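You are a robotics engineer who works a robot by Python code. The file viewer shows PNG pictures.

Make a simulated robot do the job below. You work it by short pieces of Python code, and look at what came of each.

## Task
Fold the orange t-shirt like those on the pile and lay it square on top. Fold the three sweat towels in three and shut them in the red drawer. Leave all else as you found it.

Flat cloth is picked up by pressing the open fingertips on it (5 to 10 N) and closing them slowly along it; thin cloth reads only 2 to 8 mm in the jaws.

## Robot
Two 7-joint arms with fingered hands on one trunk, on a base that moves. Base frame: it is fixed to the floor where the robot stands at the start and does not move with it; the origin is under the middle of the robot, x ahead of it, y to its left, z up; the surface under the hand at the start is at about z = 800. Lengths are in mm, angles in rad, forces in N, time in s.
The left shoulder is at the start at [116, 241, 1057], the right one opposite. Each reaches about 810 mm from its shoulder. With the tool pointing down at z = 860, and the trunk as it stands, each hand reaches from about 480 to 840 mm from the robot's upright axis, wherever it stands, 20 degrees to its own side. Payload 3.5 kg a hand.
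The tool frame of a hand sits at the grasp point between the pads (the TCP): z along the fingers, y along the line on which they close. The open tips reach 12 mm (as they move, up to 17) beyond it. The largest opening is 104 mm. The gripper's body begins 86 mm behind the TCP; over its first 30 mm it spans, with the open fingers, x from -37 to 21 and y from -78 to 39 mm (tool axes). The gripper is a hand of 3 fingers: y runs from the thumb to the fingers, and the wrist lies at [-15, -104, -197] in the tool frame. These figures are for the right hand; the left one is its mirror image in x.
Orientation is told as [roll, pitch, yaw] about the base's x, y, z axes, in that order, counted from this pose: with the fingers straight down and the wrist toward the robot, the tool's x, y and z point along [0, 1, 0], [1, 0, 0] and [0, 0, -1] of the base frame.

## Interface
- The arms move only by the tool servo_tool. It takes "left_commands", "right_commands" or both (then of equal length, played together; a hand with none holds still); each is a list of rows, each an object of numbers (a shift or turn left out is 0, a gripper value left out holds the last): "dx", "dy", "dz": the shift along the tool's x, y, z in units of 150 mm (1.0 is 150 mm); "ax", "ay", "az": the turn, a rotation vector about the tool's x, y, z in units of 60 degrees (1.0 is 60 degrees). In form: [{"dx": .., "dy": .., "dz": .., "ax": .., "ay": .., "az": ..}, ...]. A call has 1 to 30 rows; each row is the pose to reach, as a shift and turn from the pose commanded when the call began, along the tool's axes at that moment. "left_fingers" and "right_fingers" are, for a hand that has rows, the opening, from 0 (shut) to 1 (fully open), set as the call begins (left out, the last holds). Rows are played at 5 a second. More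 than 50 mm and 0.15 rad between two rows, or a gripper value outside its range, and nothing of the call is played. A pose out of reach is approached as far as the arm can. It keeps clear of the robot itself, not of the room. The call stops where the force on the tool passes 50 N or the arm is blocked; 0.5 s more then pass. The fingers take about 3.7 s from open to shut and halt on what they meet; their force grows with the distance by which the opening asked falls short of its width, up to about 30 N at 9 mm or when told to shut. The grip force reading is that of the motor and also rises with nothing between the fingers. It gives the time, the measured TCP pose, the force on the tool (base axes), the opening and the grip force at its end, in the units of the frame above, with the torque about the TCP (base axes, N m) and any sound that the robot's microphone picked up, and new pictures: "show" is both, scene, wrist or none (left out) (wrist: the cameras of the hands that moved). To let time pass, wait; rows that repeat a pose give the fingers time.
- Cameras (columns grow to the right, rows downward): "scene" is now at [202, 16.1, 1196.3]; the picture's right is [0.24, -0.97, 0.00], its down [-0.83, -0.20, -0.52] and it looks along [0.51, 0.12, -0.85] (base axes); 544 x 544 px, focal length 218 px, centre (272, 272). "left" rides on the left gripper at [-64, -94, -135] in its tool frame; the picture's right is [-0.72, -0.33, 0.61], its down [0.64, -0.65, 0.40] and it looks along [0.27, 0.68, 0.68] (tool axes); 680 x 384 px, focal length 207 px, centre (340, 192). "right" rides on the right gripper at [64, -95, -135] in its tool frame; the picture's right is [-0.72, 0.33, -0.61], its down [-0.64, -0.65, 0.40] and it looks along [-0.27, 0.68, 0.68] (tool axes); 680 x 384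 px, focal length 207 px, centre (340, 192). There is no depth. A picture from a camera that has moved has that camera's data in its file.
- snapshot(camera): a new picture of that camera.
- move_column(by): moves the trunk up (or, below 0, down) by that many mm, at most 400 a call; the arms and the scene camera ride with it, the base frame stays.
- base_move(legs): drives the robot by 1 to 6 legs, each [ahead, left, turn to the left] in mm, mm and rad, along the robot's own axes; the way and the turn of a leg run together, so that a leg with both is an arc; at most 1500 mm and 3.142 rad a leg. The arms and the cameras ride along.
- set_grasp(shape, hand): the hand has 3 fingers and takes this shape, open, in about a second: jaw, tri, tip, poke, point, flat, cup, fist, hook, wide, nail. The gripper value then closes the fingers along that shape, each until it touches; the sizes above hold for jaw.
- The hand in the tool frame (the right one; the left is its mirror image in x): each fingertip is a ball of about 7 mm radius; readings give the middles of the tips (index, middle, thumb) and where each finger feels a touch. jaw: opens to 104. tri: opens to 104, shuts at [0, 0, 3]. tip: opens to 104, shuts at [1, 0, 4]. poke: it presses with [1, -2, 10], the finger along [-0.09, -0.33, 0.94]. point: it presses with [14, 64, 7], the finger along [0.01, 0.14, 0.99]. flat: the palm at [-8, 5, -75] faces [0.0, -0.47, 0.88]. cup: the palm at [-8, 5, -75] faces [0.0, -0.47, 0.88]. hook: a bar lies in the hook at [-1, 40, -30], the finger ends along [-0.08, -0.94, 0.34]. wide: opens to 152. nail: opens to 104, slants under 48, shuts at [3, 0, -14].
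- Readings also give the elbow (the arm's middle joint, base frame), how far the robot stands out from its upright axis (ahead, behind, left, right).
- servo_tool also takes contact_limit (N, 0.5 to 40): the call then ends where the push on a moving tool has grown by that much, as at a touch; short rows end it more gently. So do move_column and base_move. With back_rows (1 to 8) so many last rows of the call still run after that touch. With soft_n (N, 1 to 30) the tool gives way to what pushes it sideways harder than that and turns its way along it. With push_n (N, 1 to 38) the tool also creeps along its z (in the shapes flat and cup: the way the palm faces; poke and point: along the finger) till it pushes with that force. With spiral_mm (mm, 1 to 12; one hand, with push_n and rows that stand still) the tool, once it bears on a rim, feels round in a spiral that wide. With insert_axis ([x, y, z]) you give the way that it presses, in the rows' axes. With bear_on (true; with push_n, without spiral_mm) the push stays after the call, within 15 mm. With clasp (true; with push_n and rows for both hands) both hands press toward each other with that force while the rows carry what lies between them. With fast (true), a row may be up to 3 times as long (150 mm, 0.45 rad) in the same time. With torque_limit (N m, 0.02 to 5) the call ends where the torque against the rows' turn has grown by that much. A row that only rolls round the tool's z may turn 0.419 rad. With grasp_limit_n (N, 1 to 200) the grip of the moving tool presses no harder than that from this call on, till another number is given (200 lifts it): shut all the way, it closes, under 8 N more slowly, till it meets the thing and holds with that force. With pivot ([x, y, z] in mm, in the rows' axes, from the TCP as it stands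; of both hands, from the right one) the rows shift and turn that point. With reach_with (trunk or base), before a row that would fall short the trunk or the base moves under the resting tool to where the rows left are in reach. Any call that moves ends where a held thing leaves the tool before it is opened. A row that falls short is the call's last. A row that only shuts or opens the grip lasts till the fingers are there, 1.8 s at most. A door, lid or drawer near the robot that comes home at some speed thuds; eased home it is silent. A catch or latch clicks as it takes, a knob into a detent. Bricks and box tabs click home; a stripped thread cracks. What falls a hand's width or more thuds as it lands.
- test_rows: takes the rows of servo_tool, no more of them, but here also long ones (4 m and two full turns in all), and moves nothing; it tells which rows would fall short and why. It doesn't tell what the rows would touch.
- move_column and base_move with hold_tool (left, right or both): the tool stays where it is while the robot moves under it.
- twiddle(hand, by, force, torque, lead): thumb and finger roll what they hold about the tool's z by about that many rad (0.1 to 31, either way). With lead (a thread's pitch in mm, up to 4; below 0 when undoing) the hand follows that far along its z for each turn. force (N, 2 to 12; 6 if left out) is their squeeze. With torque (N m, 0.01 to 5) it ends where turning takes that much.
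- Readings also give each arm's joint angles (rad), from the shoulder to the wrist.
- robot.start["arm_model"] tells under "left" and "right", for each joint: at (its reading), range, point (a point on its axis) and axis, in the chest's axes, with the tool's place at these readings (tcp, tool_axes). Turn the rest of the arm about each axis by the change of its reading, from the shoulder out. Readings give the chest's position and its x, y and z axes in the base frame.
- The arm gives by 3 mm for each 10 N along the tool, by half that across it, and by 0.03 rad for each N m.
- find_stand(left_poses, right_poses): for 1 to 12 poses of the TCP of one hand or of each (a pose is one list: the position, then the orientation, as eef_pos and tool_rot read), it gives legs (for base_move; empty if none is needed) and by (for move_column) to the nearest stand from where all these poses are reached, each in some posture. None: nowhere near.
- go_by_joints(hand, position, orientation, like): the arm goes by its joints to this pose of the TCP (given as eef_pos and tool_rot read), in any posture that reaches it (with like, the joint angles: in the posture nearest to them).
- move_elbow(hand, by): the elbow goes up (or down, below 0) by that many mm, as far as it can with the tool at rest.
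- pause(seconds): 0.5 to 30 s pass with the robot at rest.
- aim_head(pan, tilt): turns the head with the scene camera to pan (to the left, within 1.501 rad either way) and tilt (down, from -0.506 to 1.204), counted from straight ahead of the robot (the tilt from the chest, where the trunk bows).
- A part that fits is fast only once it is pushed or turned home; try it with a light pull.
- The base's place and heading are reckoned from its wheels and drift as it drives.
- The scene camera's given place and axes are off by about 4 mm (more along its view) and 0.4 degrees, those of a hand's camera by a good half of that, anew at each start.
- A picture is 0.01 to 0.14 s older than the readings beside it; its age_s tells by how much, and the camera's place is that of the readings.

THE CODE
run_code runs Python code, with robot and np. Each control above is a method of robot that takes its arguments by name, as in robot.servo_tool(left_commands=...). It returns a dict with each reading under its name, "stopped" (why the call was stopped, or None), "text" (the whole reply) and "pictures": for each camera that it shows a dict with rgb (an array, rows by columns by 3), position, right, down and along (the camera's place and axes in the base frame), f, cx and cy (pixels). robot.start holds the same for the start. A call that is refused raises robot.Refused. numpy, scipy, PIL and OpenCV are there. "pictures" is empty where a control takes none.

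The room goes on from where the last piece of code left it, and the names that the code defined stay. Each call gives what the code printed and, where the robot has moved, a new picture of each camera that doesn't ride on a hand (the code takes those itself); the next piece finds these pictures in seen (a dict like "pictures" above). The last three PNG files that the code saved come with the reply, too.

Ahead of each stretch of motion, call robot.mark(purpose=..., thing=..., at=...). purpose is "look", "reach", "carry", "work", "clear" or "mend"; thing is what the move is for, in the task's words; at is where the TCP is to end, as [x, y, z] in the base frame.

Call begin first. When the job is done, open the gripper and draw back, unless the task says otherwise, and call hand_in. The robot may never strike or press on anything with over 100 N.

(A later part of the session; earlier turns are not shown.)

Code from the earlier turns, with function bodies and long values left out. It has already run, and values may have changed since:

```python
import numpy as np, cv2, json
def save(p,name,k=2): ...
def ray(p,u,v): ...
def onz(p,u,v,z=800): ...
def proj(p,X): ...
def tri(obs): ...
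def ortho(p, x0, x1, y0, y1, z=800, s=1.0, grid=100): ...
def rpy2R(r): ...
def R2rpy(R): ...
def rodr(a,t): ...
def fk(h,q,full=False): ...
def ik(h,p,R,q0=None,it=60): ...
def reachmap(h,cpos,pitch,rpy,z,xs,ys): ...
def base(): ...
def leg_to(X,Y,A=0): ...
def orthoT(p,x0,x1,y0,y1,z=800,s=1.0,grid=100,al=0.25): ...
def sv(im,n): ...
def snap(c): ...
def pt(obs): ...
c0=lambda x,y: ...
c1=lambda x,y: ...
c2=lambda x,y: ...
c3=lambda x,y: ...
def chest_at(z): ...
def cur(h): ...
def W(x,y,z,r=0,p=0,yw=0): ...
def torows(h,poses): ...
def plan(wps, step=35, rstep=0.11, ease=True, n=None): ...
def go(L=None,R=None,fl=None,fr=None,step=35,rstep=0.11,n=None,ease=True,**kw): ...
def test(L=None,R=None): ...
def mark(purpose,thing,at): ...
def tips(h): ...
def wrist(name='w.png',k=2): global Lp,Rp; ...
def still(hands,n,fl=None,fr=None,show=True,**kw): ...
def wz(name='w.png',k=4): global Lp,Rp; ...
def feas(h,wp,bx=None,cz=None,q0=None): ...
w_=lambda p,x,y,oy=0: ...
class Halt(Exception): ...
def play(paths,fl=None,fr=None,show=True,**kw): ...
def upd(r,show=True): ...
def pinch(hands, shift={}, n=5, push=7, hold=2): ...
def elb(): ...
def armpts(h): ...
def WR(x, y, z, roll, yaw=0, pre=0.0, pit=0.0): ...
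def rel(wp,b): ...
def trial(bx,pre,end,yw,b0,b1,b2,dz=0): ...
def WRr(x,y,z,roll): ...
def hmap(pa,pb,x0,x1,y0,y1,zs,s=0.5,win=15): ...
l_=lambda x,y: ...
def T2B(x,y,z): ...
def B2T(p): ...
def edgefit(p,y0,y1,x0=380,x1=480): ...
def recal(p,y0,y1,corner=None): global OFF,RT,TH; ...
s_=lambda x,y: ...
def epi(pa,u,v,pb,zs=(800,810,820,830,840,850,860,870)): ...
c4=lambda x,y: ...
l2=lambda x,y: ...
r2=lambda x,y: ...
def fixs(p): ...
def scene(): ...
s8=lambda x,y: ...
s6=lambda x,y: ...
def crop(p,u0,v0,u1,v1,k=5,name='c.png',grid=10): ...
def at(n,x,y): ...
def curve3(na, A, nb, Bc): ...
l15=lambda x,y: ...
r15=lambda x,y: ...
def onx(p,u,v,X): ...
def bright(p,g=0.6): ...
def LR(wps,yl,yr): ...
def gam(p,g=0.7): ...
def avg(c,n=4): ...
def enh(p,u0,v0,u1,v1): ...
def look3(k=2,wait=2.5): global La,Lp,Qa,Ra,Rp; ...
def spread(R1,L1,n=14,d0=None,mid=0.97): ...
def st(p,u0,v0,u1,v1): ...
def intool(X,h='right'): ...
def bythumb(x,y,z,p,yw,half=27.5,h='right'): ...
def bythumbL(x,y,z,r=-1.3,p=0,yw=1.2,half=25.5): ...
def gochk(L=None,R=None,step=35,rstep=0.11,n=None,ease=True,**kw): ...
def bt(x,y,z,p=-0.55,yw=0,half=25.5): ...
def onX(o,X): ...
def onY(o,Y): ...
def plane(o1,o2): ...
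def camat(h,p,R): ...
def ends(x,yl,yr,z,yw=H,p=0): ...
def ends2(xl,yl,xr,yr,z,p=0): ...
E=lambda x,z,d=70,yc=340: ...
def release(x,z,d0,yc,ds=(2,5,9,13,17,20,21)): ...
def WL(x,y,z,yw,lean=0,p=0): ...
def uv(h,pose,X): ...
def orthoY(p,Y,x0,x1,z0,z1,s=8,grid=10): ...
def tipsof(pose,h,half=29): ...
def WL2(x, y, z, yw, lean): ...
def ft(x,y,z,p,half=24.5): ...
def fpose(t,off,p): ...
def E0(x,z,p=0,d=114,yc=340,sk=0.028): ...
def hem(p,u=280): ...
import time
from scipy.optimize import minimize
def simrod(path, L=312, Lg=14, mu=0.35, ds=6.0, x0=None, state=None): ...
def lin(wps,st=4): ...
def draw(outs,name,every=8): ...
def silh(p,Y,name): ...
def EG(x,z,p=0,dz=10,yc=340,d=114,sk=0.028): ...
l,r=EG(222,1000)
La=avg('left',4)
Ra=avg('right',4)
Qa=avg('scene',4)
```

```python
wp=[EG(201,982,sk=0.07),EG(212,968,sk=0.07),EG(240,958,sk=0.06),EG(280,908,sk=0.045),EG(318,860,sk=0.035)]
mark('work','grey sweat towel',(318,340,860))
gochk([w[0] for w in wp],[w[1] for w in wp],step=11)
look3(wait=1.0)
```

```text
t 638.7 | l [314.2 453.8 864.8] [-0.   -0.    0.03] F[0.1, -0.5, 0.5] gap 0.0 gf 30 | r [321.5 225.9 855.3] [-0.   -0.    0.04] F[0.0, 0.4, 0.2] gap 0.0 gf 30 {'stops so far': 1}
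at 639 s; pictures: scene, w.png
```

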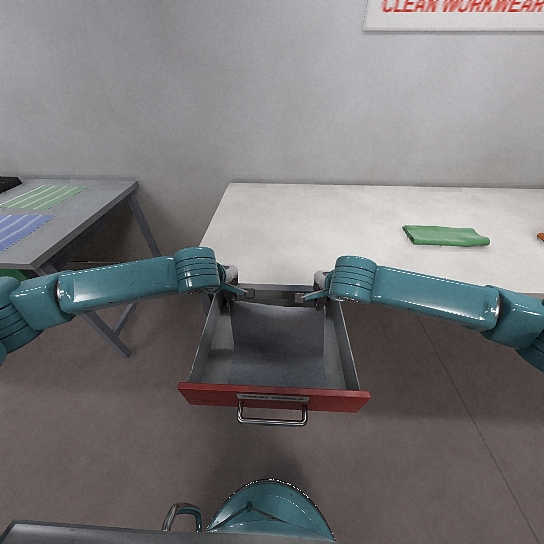

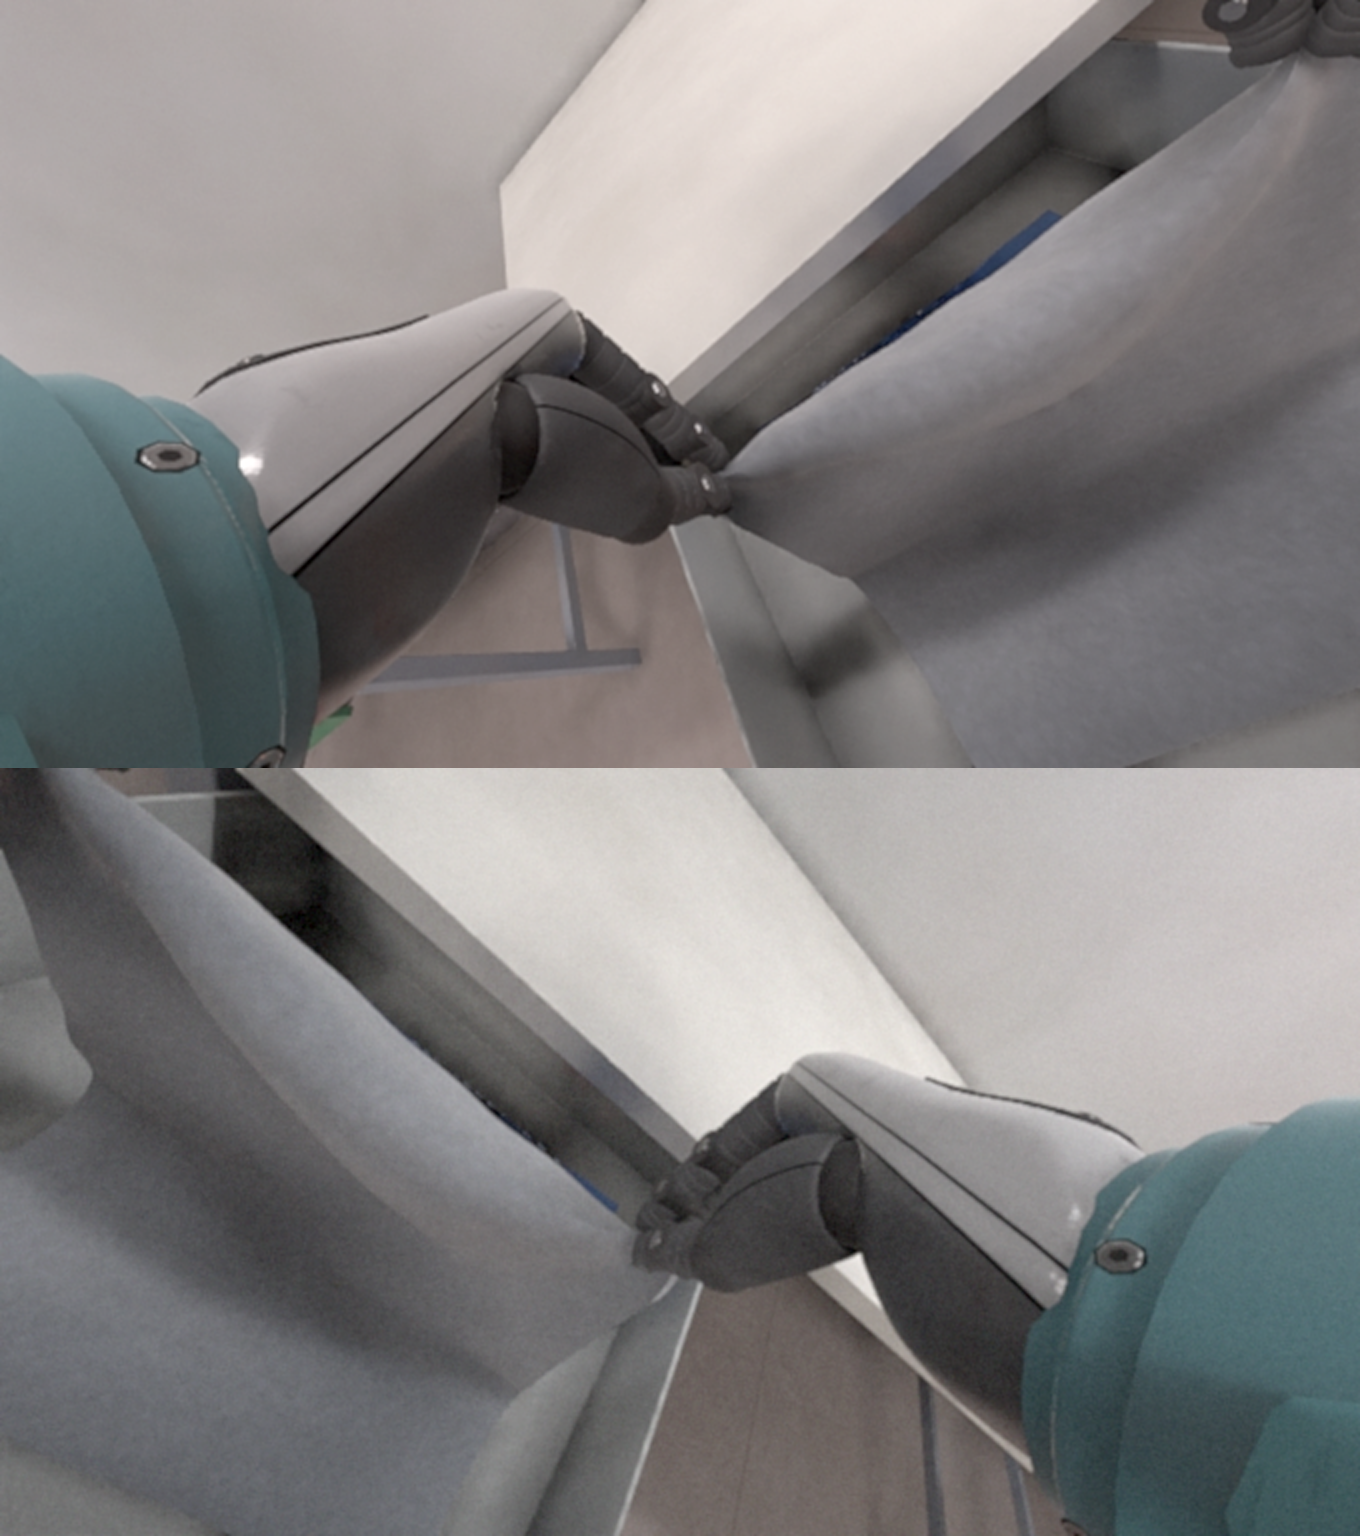

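```python
La=avg('left',5);Ra=avg('right',5);Qa=avg('scene',4)
def boost(im,lo=1,hi=99):
    m=im.sum(2)>0;a,b=np.percentile(im[m],[lo,hi]);return np.clip((im.astype(float)-a)/(b-a)*255,0,255).astype(np.uint8)
def ort(p,x0,x1,y0,y1,z,s=2.5,grid=50):
    im=boost(orthoT(p,x0,x1,y0,y1,z=z,s=s,grid=0))
    for x in range(int(np.ceil(x0/grid))*grid,int(x1)+1,grid):
        r_=int((x1-x)*s);im[r_:r_+1]=im[r_:r_+1]*0.7+np.array([0,255,255])*0.3;cv2.putText(im,str(x),(2,r_-2),0,0.45,(255,0,0),1)
    for y in range(int(np.ceil(y0/grid))*grid,int(y1)+1,grid):
        c=int((y1-y)*s);im[:,c:c+1]=im[:,c:c+1]*0.7+np.array([0,255,255])*0.3;cv2.putText(im,str(y),(c+2,12),0,0.45,(255,0,0),1)
    return im
sv(np.vstack([ort(q,130,360,120,550,657,s=2.2) for q in (La,Ra,Qa)]),'o.png')
```

```text
at 639 s; pictures: o.png
```

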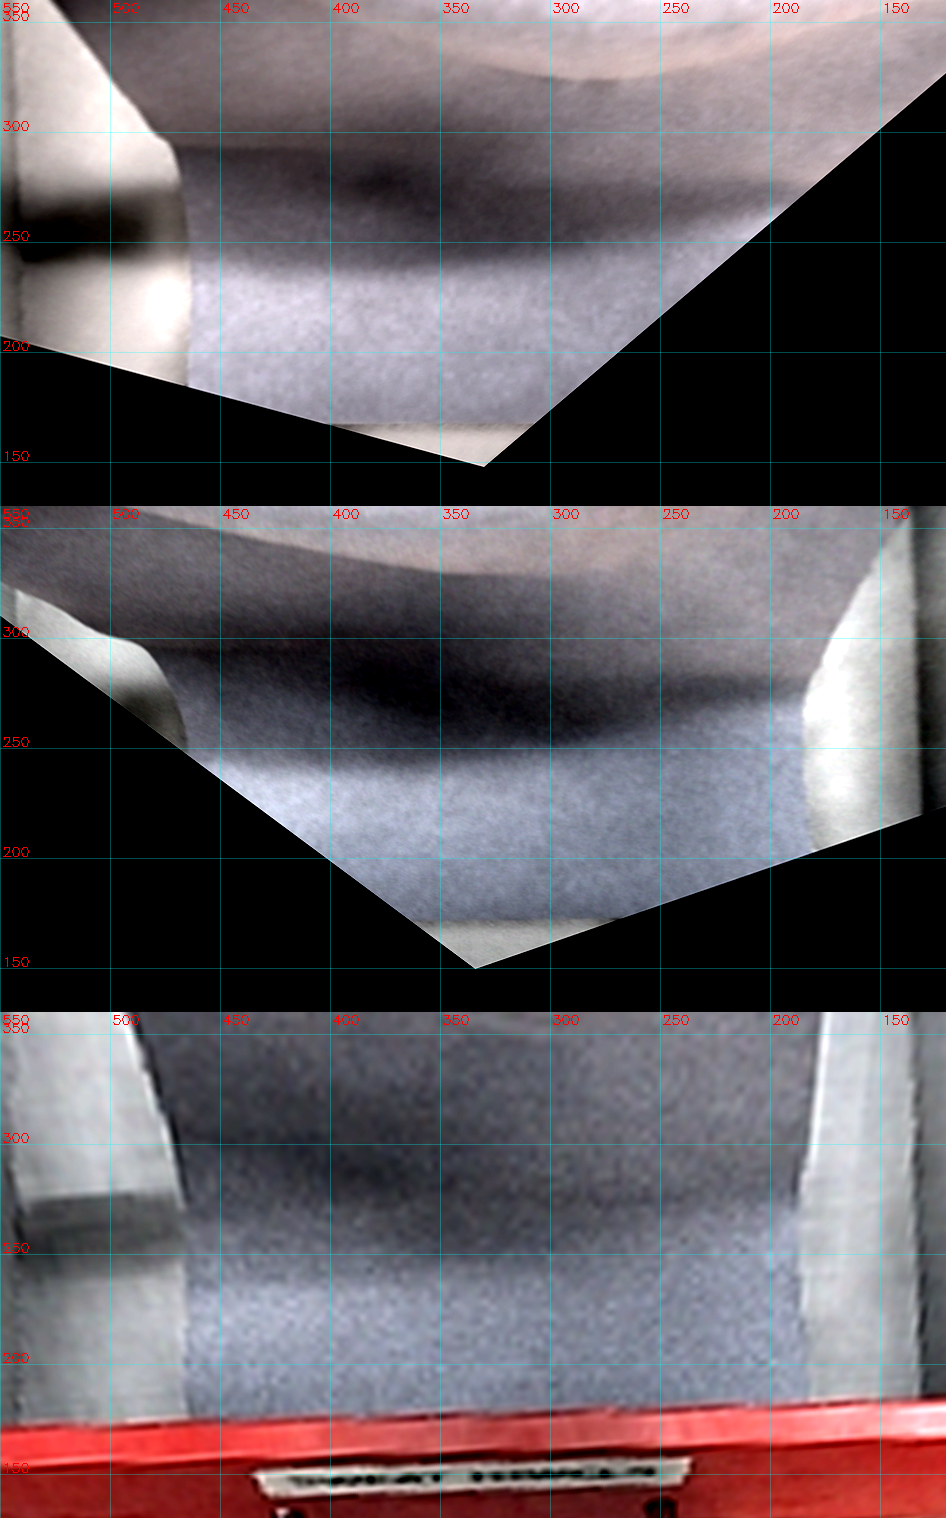

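```python
o1,s1=simrod(lin([(0,320),(20,311),(120,204)]),L=319,Lg=13,mu=0.45,ds=5)
outs=[]
for tail in ([(12,96),(8,72),(26,50),(64,31)],[(14,98),(12,66),(30,44),(66,28)],[(20,104),(16,70),(34,46),(70,26)]):
    o,_=simrod(lin([(120,204),(108,188),(66,150)]+tail),L=319,Lg=13,mu=0.6,ds=5,state=s1)
    outs.append(o)
draw(outs,'sim.png',every=5)
for h,i in(('left',0),('right',1)):
    print(feas(h,[EG(x,z,p)[i] for x,z,p in [(254,806,0.15),(192,755,0.35),(188,728,0.35),(204,706,0.25),(238,690,0)]]))
```

```text
ok(2.02) ok(2.02) ok(1.98) ok(1.93) ok(1.89)
ok(1.97) ok(1.96) ok(1.91) ok(1.87) ok(1.82)
at 639 s; pictures: sim.png
```

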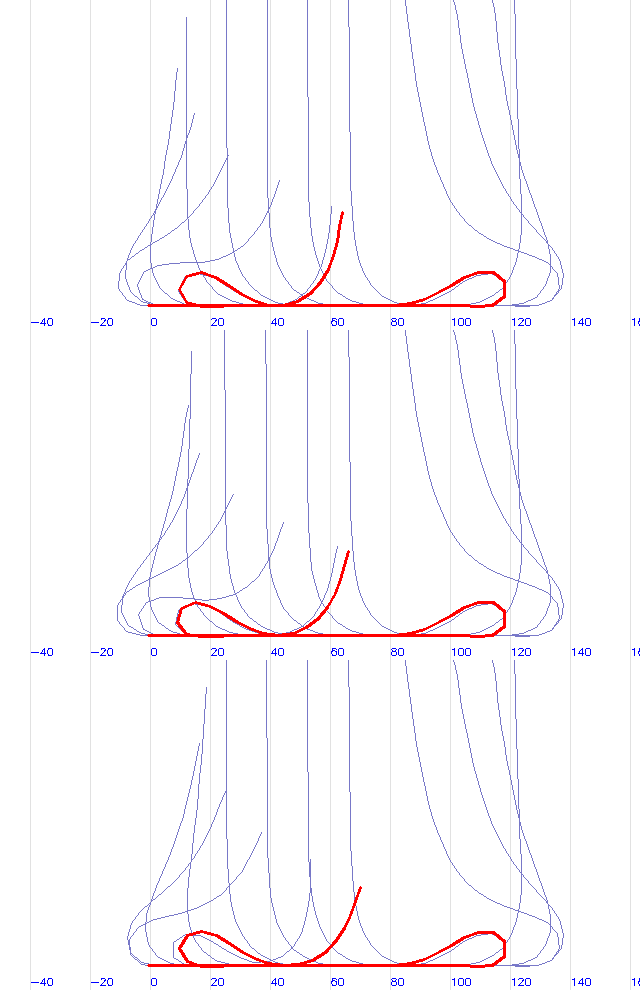

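```python
wp=[EG(304,836,0.03,sk=0.03),EG(253,797,0.16,dz=9),EG(192,746,0.33,dz=8),EG(187,721,0.33,dz=7),EG(202,703,0.24,dz=6)]
mark('work','grey sweat towel',(202,340,703))
gochk([w[0] for w in wp],[w[1] for w in wp],step=11,rstep=0.05)
look3(wait=1.0)
```

```text
t 643.9 | l [198.2 455.1 706.6] [-0.    0.24  0.03] F[-0.1, -1.0, 1.0] gap 0.0 gf 30 | r [205.4 225.7 700.2] [0.   0.24 0.03] F[0.8, 0.4, 0.1] gap 0.0 gf 30 {'stops so far': 1}
at 644 s; pictures: scene, w.png
```

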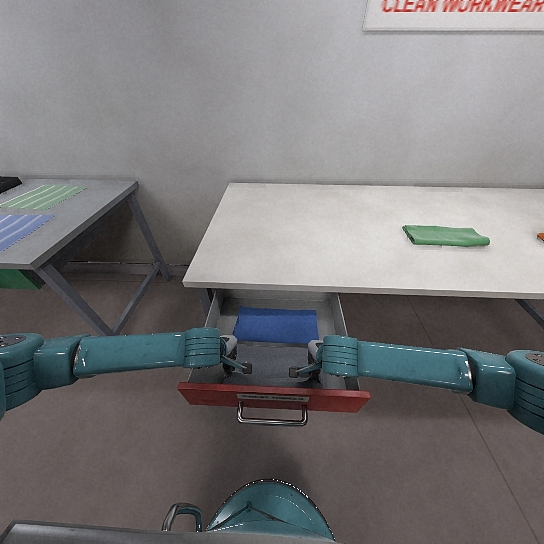

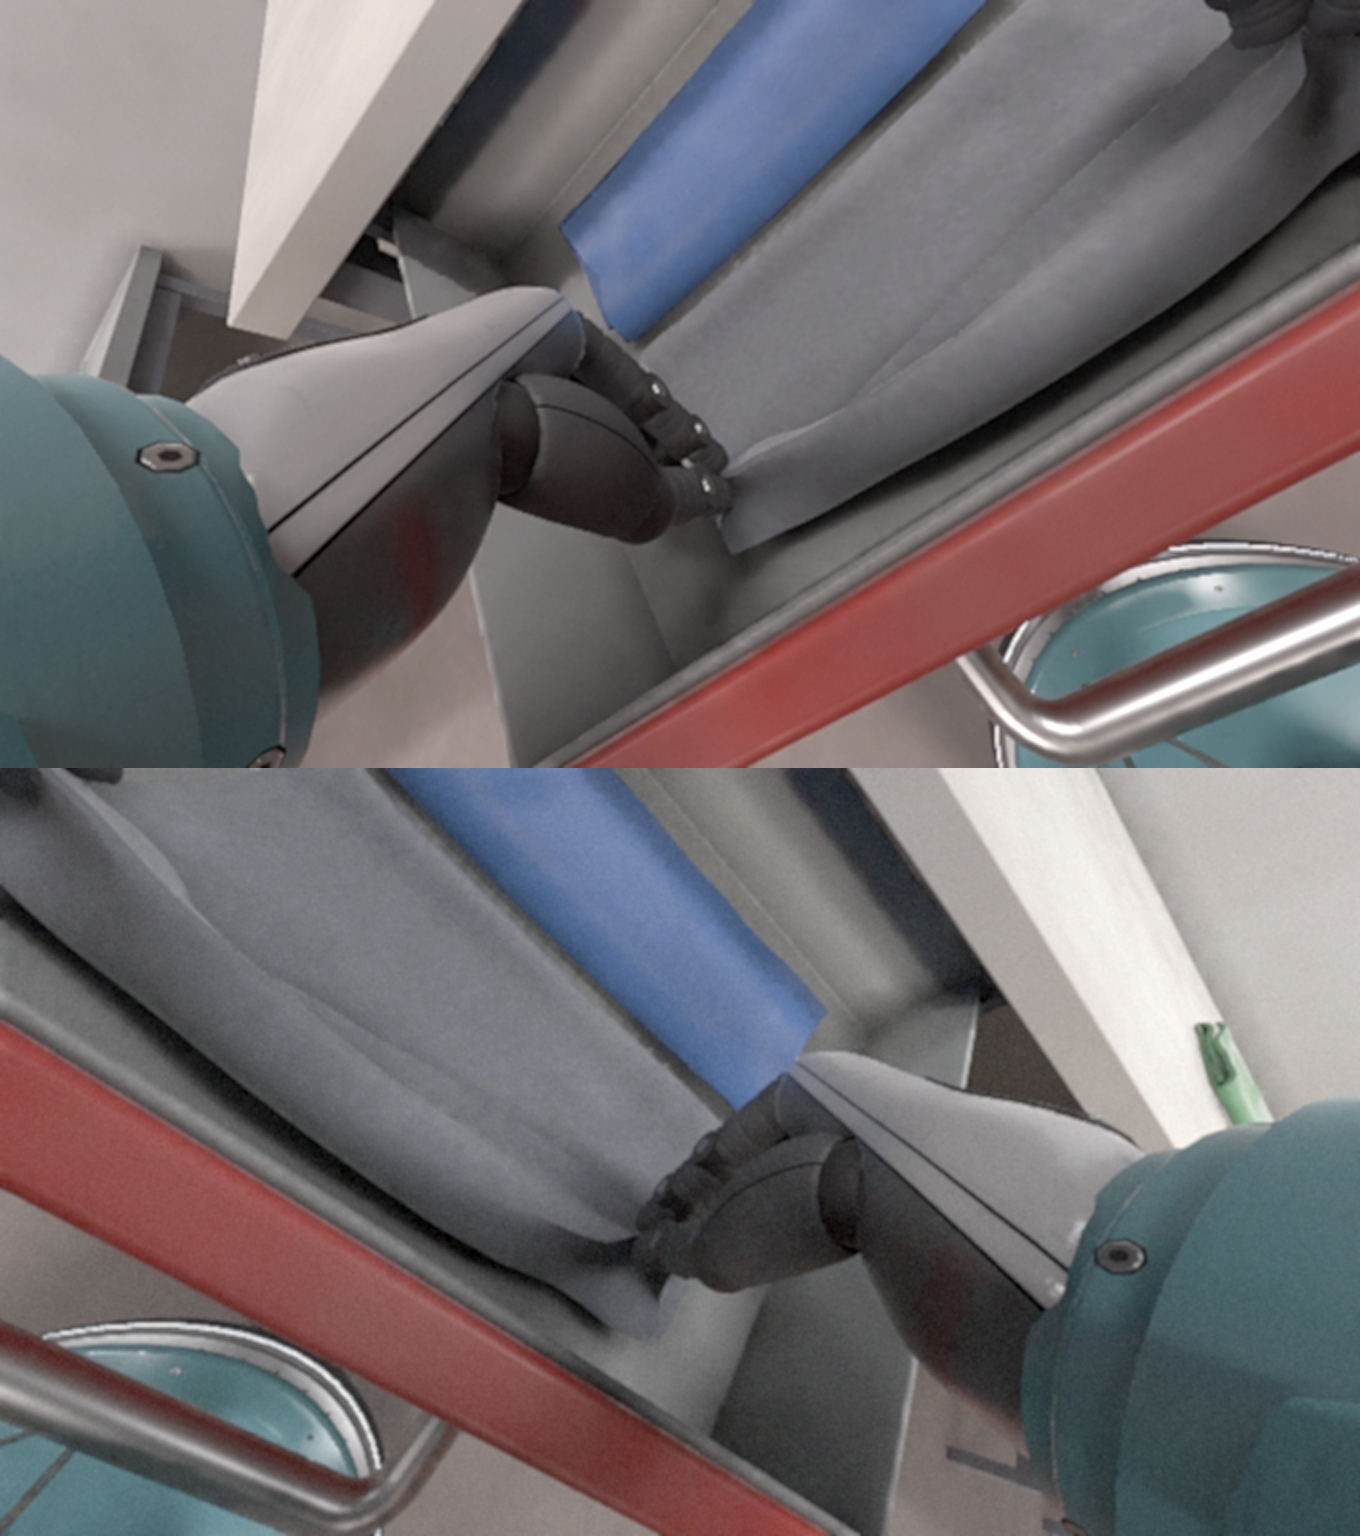

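```python
La=avg('left',6);Ra=avg('right',6);Qa=avg('scene',6)
sv(np.vstack([ort(q,130,330,150,510,672,s=3.2) for q in (La,Ra)]),'o.png')
crop(st(La,400,60,620,260),340,0,680,300,k=4,name='c0.png')
crop(st(Ra,60,60,300,230),0,0,360,300,k=4,name='c1.png')
```

```text
at 644 s; pictures: o.png, c0.png, c1.png
```

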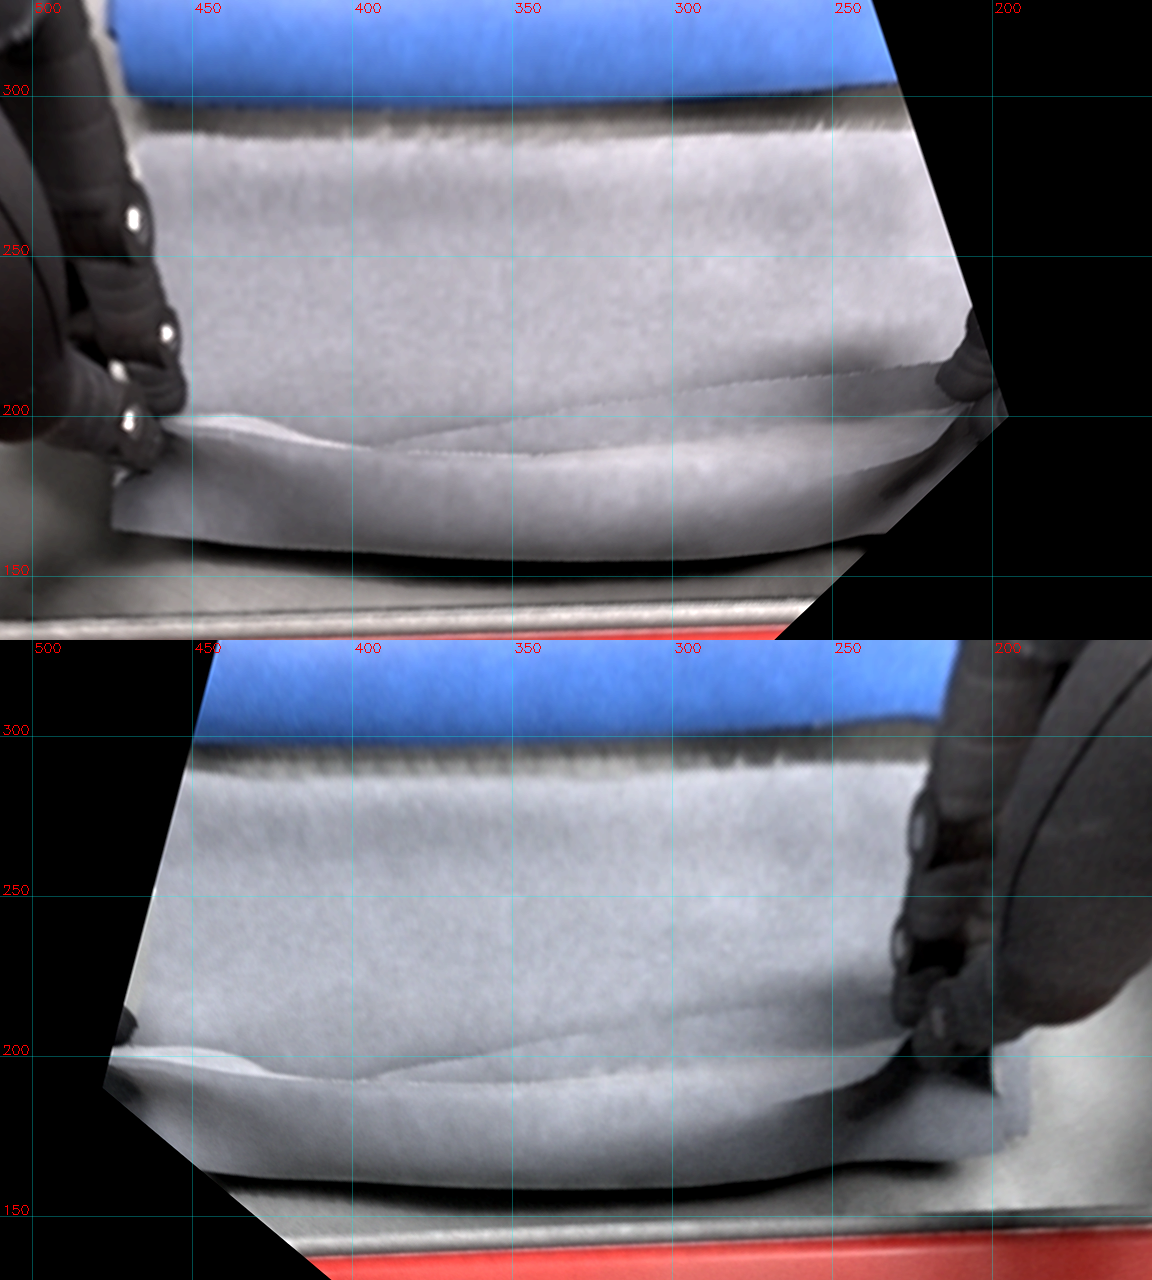

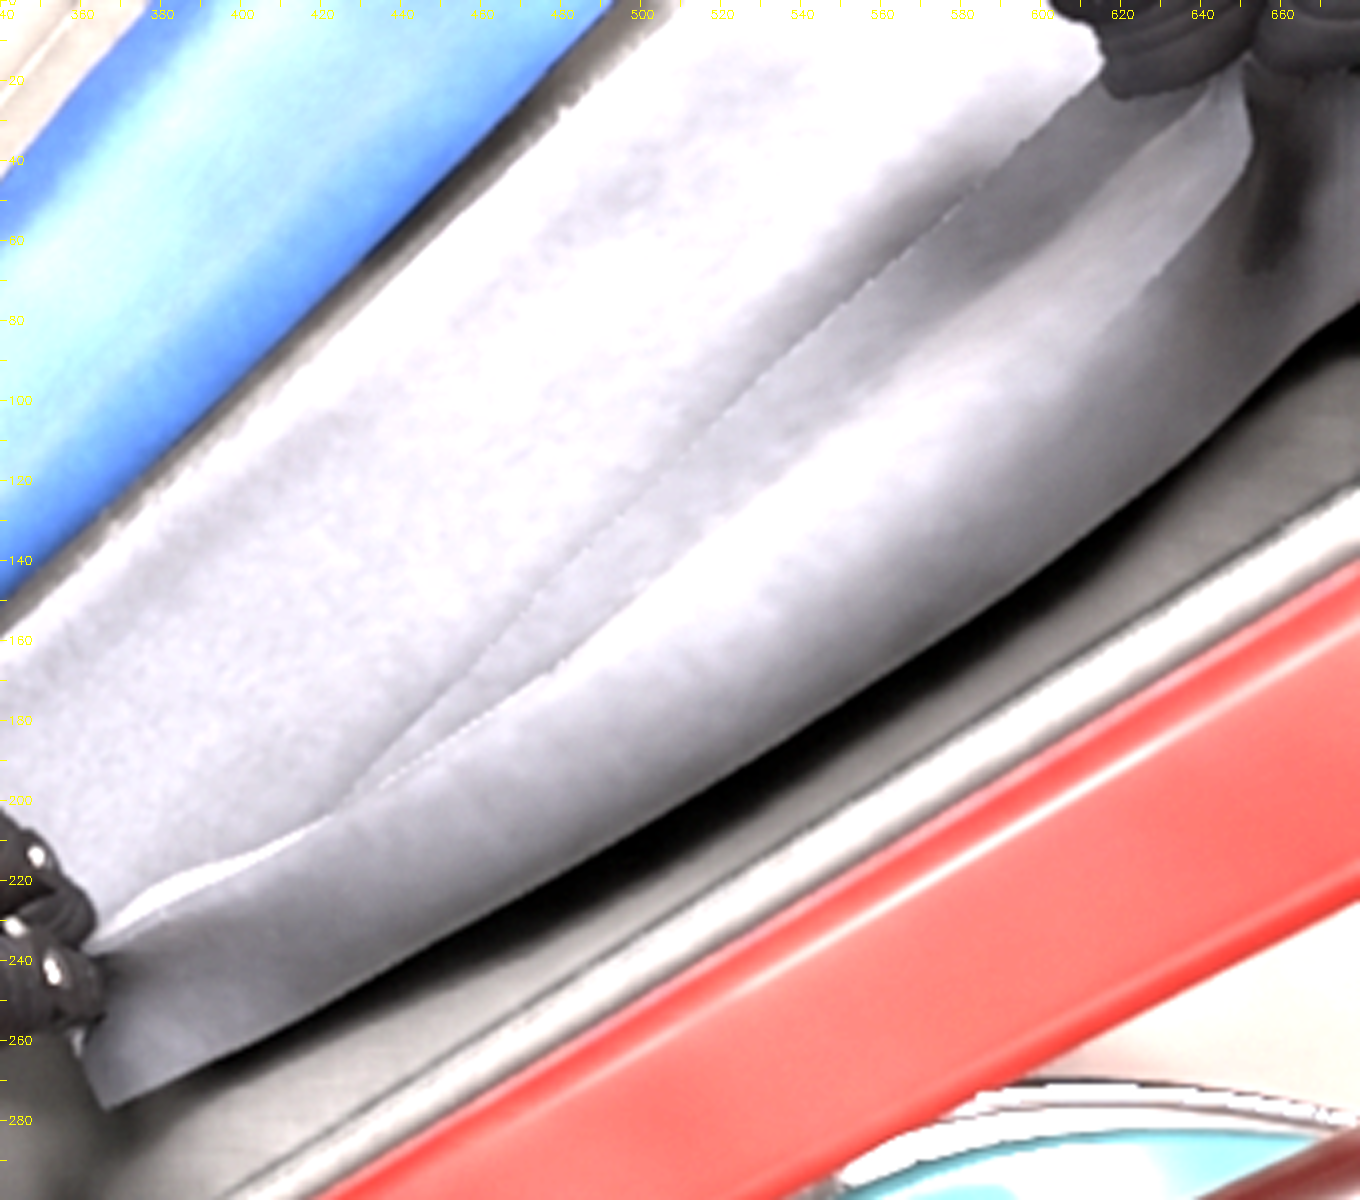

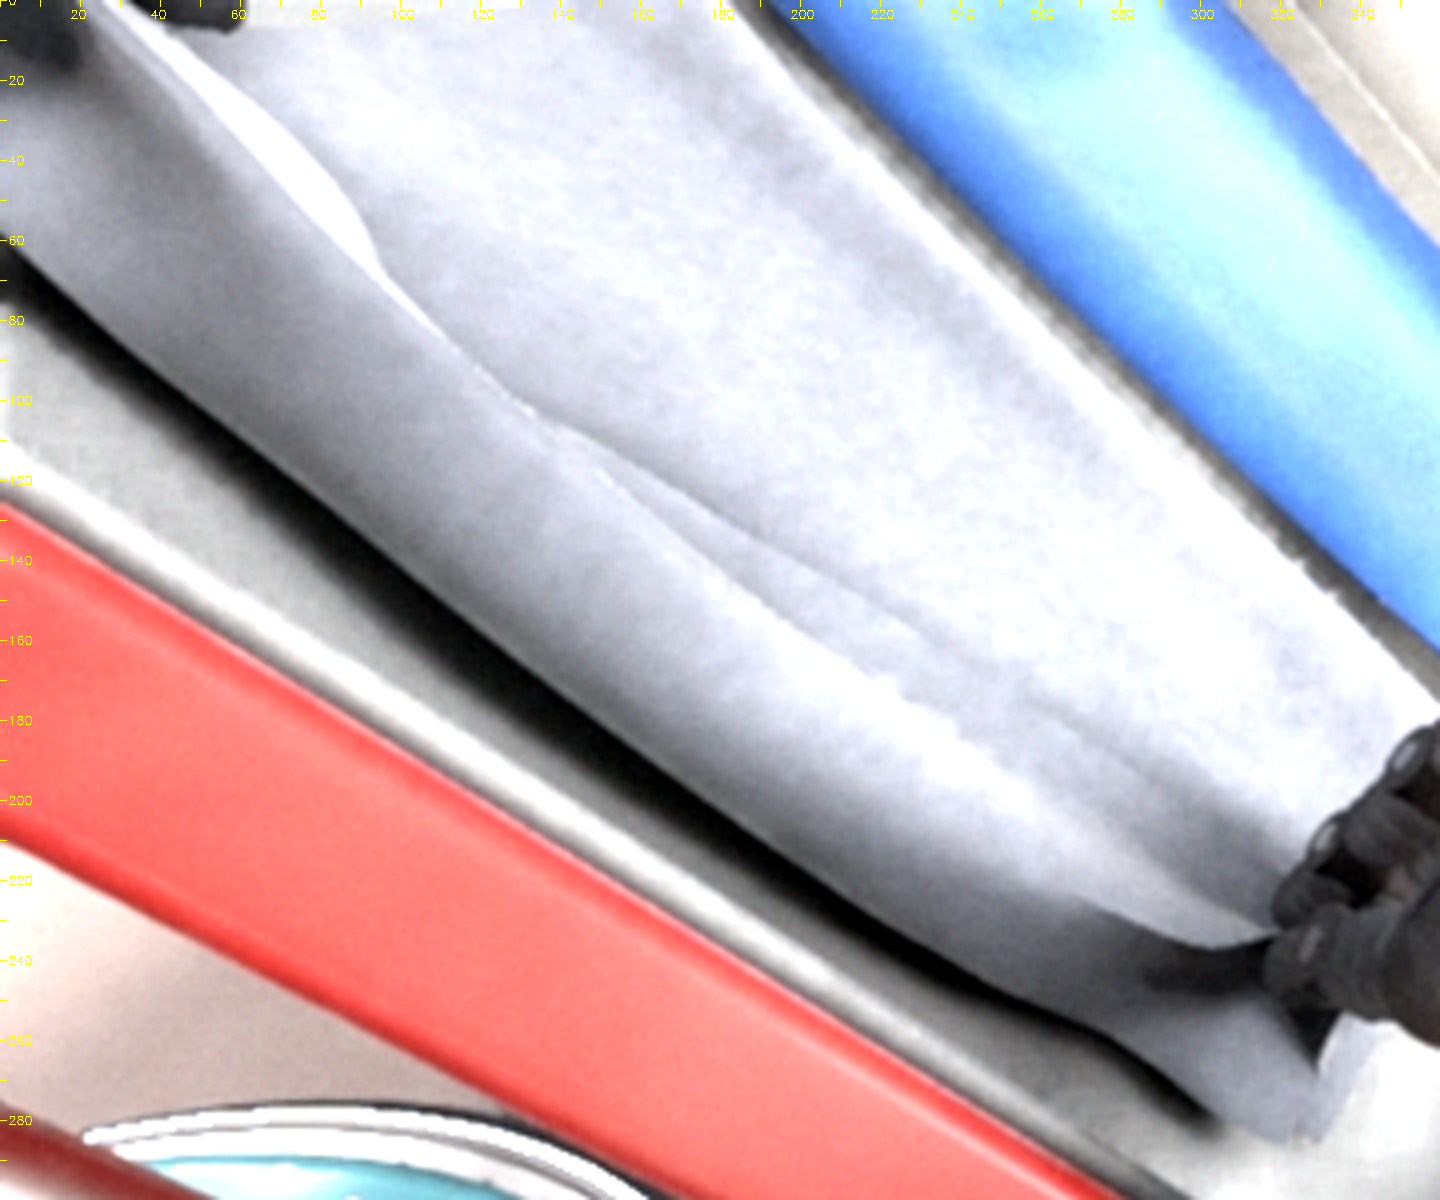

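```python
def simrod2(path,L=319,F=40,Lg=13,mu=0.7,ds=5.0,state=None):
    n=int(round(L/ds));m=int(round(F/ds));Bk=Lg**3;kp=60.
    def pos(th,P):
        a,b=th[:n],th[n:]
        return np.r_[P[0]+np.cumsum(ds*np.cos(a)),P[0]+np.cumsum(ds*np.cos(b))],np.r_[P[1]+np.cumsum(ds*np.sin(a)),P[1]+np.cumsum(ds*np.sin(b))]
    if state is None:
        th=np.r_[np.full(n,-np.pi/2-0.01),np.linspace(0.8,-1.2,m)];xa,za=pos(th,path[0]);N=np.zeros(n+m)
    else: th,xa,za,N=state
    out=[]
    rc=lambda g:np.r_[np.cumsum(g[:n][::-1])[::-1],np.cumsum(g[n:][::-1])[::-1]]
    for P in path:
      for it in range(2):
        def f(th):
            x,z=pos(th,P);d=np.diff(th);d[n-1]=0;dj=th[n]-th[0]-np.pi;pen=np.minimum(z,0);u=x-xa;s=np.sqrt(u*u+0.02)
            E=0.5*Bk/ds*(d@d+dj*dj)+ds*z.sum()+0.5*kp*(pen@pen)+mu*(N*s).sum()
            g=ds*(-np.sin(th)*rc(mu*N*u/s)+np.cos(th)*rc(ds+kp*pen));g[:-1]-=Bk/ds*d;g[1:]+=Bk/ds*d;g[n]+=Bk/ds*dj;g[0]-=Bk/ds*dj
            return E,g
        th=minimize(f,th,jac=True,method='BFGS',options=dict(maxiter=250,gtol=1e-1)).x
        x,z=pos(th,P);N=0.5*N+0.5*np.maximum(-kp*z,0)
      xa,za=x,z;out.append((np.r_[x[n:][::-1],P[0],x[:n]],np.r_[z[n:][::-1],P[1],z[:n]]))
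    return out,(th,xa,za,N)
o1,s1=simrod2(lin([(0,322),(20,312),(120,204),(108,180),(66,141),(14,88),(12,62),(24,38)]),L=320)
outs=[o1[-1:]]
for tail in ([(45,50),(78,46),(76,34),(68,16)],[(45,50),(90,48),(86,34),(72,16)],[(40,46),(60,40),(66,28),(68,16)]):
    o,_=simrod2(lin([(24,38)]+tail,3),L=320,state=s1)
    outs.append(o)
draw(outs,'sim.png',every=6)
```

```text
at 644 s; pictures: sim.png
```

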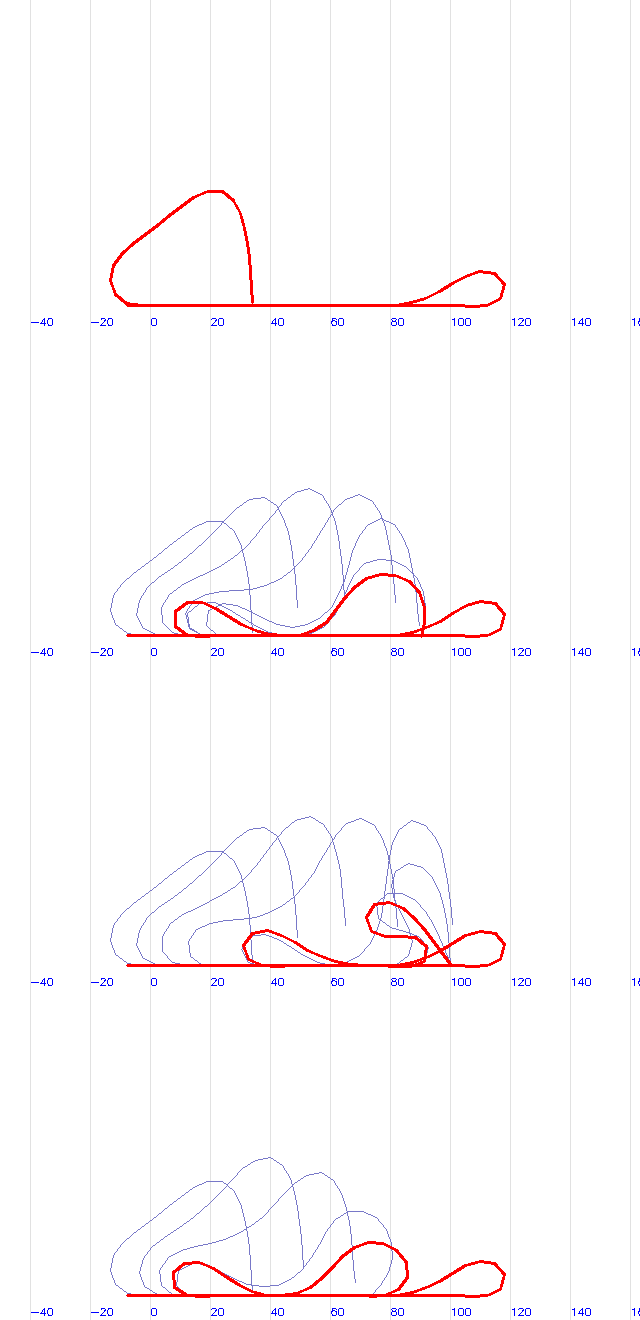

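```python
def relsim(xz,Lg=13,mu=0.7,ds=5.0,steps=14):
    x,z=xz;x=x[::-1].copy();z=z[::-1].copy()   # from the hem
    th=np.unwrap(np.arctan2(np.diff(z),np.diff(x)));P=(x[0],z[0]);Bk=Lg**3;kp=60.
    xa,za=x[1:],z[1:];N=np.maximum(-kp*za,0);rc=lambda g:np.cumsum(g[::-1])[::-1]
    pos=lambda th:(P[0]+np.cumsum(ds*np.cos(th)),P[1]+np.cumsum(ds*np.sin(th)))
    for k in range(steps):
        def f(th):
            x,z=pos(th);d=np.diff(th);pen=np.minimum(z,0);u=x-xa;v=z-za;s=np.sqrt(u*u+0.02);c=1.0
            E=0.5*Bk/ds*(d@d)+ds*z.sum()+0.5*kp*(pen@pen)+mu*(N*s).sum()+0.5*c*(u@u+v@v)
            g=ds*(-np.sin(th)*rc(mu*N*u/s+c*u)+np.cos(th)*rc(ds+kp*pen+c*v));g[:-1]-=Bk/ds*d;g[1:]+=Bk/ds*d
            return E,g
        th=minimize(f,th,jac=True,method='BFGS',options=dict(maxiter=250,gtol=1e-1)).x
        xa,za=pos(th);N=0.5*N+0.5*np.maximum(-kp*za,0)
    return np.r_[P[0],xa],np.r_[P[1],za]
def draw2(cells,name):
    rows=[]
    for row in cells:
        ims=[]
        for out in row:
            im=np.full((175,520,3),255,np.uint8)
            for gx in range(-20,150,20):
                cv2.line(im,(int((gx+30)*3),0),(int((gx+30)*3),175),(225,225,225),1);cv2.putText(im,str(gx),(int((gx+30)*3),172),0,0.35,(0,0,255),1)
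            for i,(x,z) in enumerate(out):
                if i%6==0 or i>=len(out)-2:
                    cv2.polylines(im,[np.stack([(x+30)*3,158-z*3],1).astype(np.int32)],False,(255,0,0) if i==len(out)-1 else (0,150,0) if i==len(out)-2 else (170,170,220),2 if i>=len(out)-2 else 1)
            ims.append(im)
        rows.append(np.hstack(ims))
    sv(np.vstack(rows),name)
cands=[[(14,26),(8,14),(20,12),(76,12)],
       [(14,26),(10,18),(20,17),(72,17)],
       [(45,50),(76,46),(74,34),(56,14)],
       [(45,50),(76,46),(74,34),(52,13),(76,12)],
       [(45,50),(66,46),(64,36),(44,14),(76,13)],
       [(40,46),(60,42),(72,30),(84,14)],
       [(45,50),(76,46),(74,34),(62,22)]]
t0=time.time();cells=[]
for c in cands:
    row=[]
    for mu in (0.4,0.7,1.1):
        o,_=simrod2(lin([(24,38)]+c,3),L=320,state=s1,mu=mu)
        o.append(relsim(o[-1],mu=mu,steps=25));row.append(o)
    cells.append(row)
    if time.time()-t0>45:break
draw2(cells,'sim.png');print(time.time()-t0)
```

```text
55.70005393028259
at 644 s; pictures: sim.png
```

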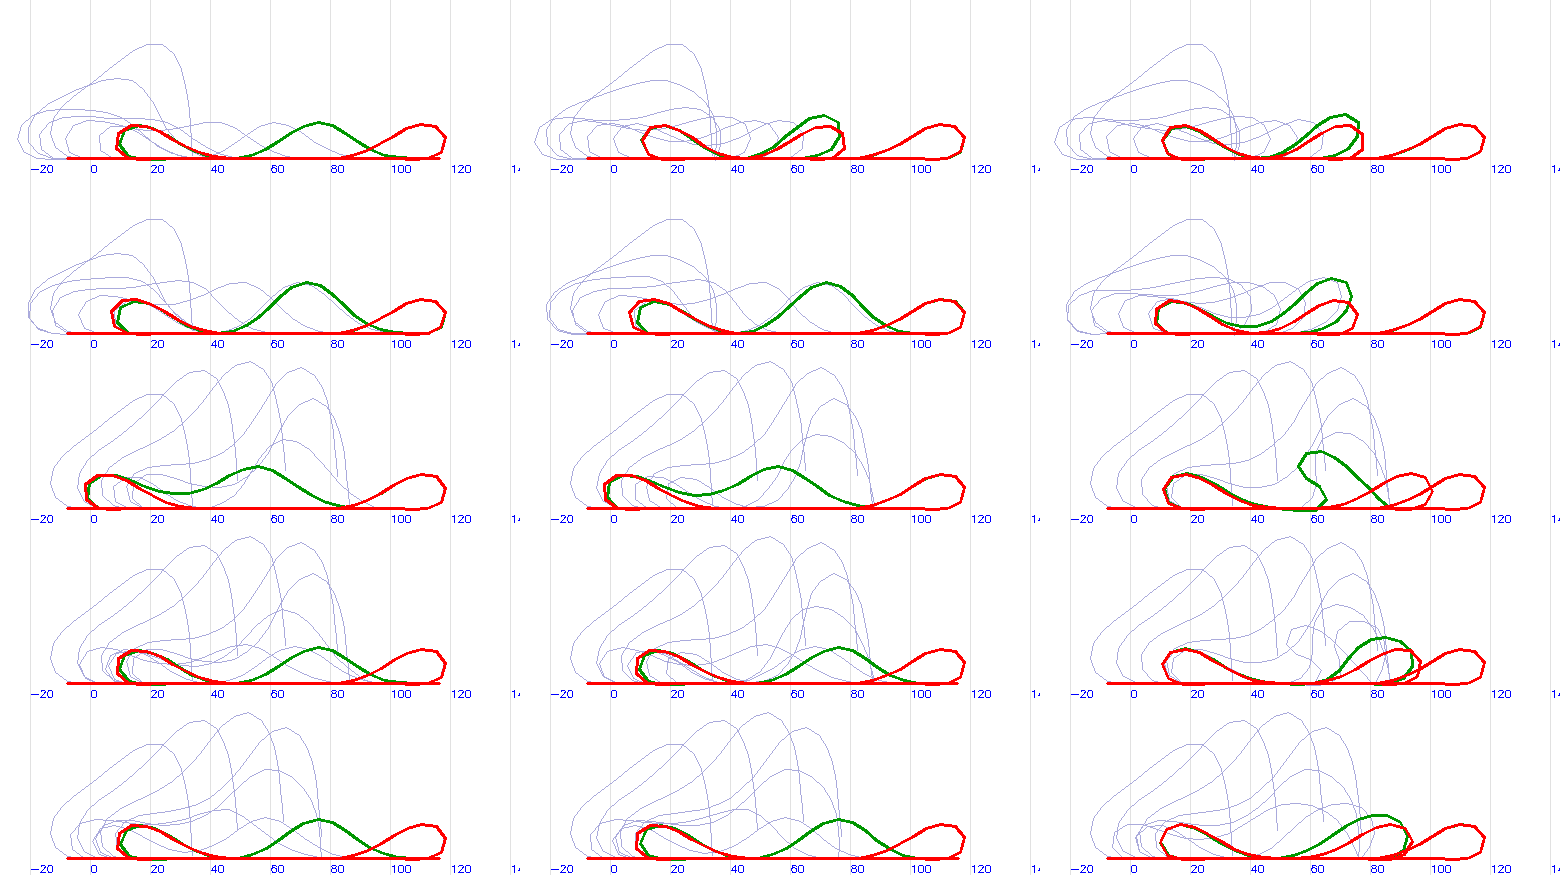

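```python
wp=[EG(208,712,0.15,dz=2),EG(224,715,0.0,dz=-2),EG(245,711,-0.2,dz=-4)]
mark('work','grey sweat towel',(245,340,711))
gochk([w[0] for w in wp],[w[1] for w in wp],step=9,rstep=0.06)
look3(wait=1.0)
La=avg('left',5);Ra=avg('right',5)
sv(np.vstack([ort(q,130,330,150,510,672,s=3.2) for q in (La,Ra)]),'o.png')
```

```text
t 646.4 | l [241.6 453.6 708.8] [ 0.   -0.2   0.03] F[-0.2, -0.4, -0.1] gap 0.0 gf 30 | r [249.  226.3 712.8] [ 0.   -0.2   0.02] F[-0.4, 1.1, 0.5] gap 0.0 gf 30 {'stops so far': 1}
at 646 s; pictures: scene, w.png, o.png
```

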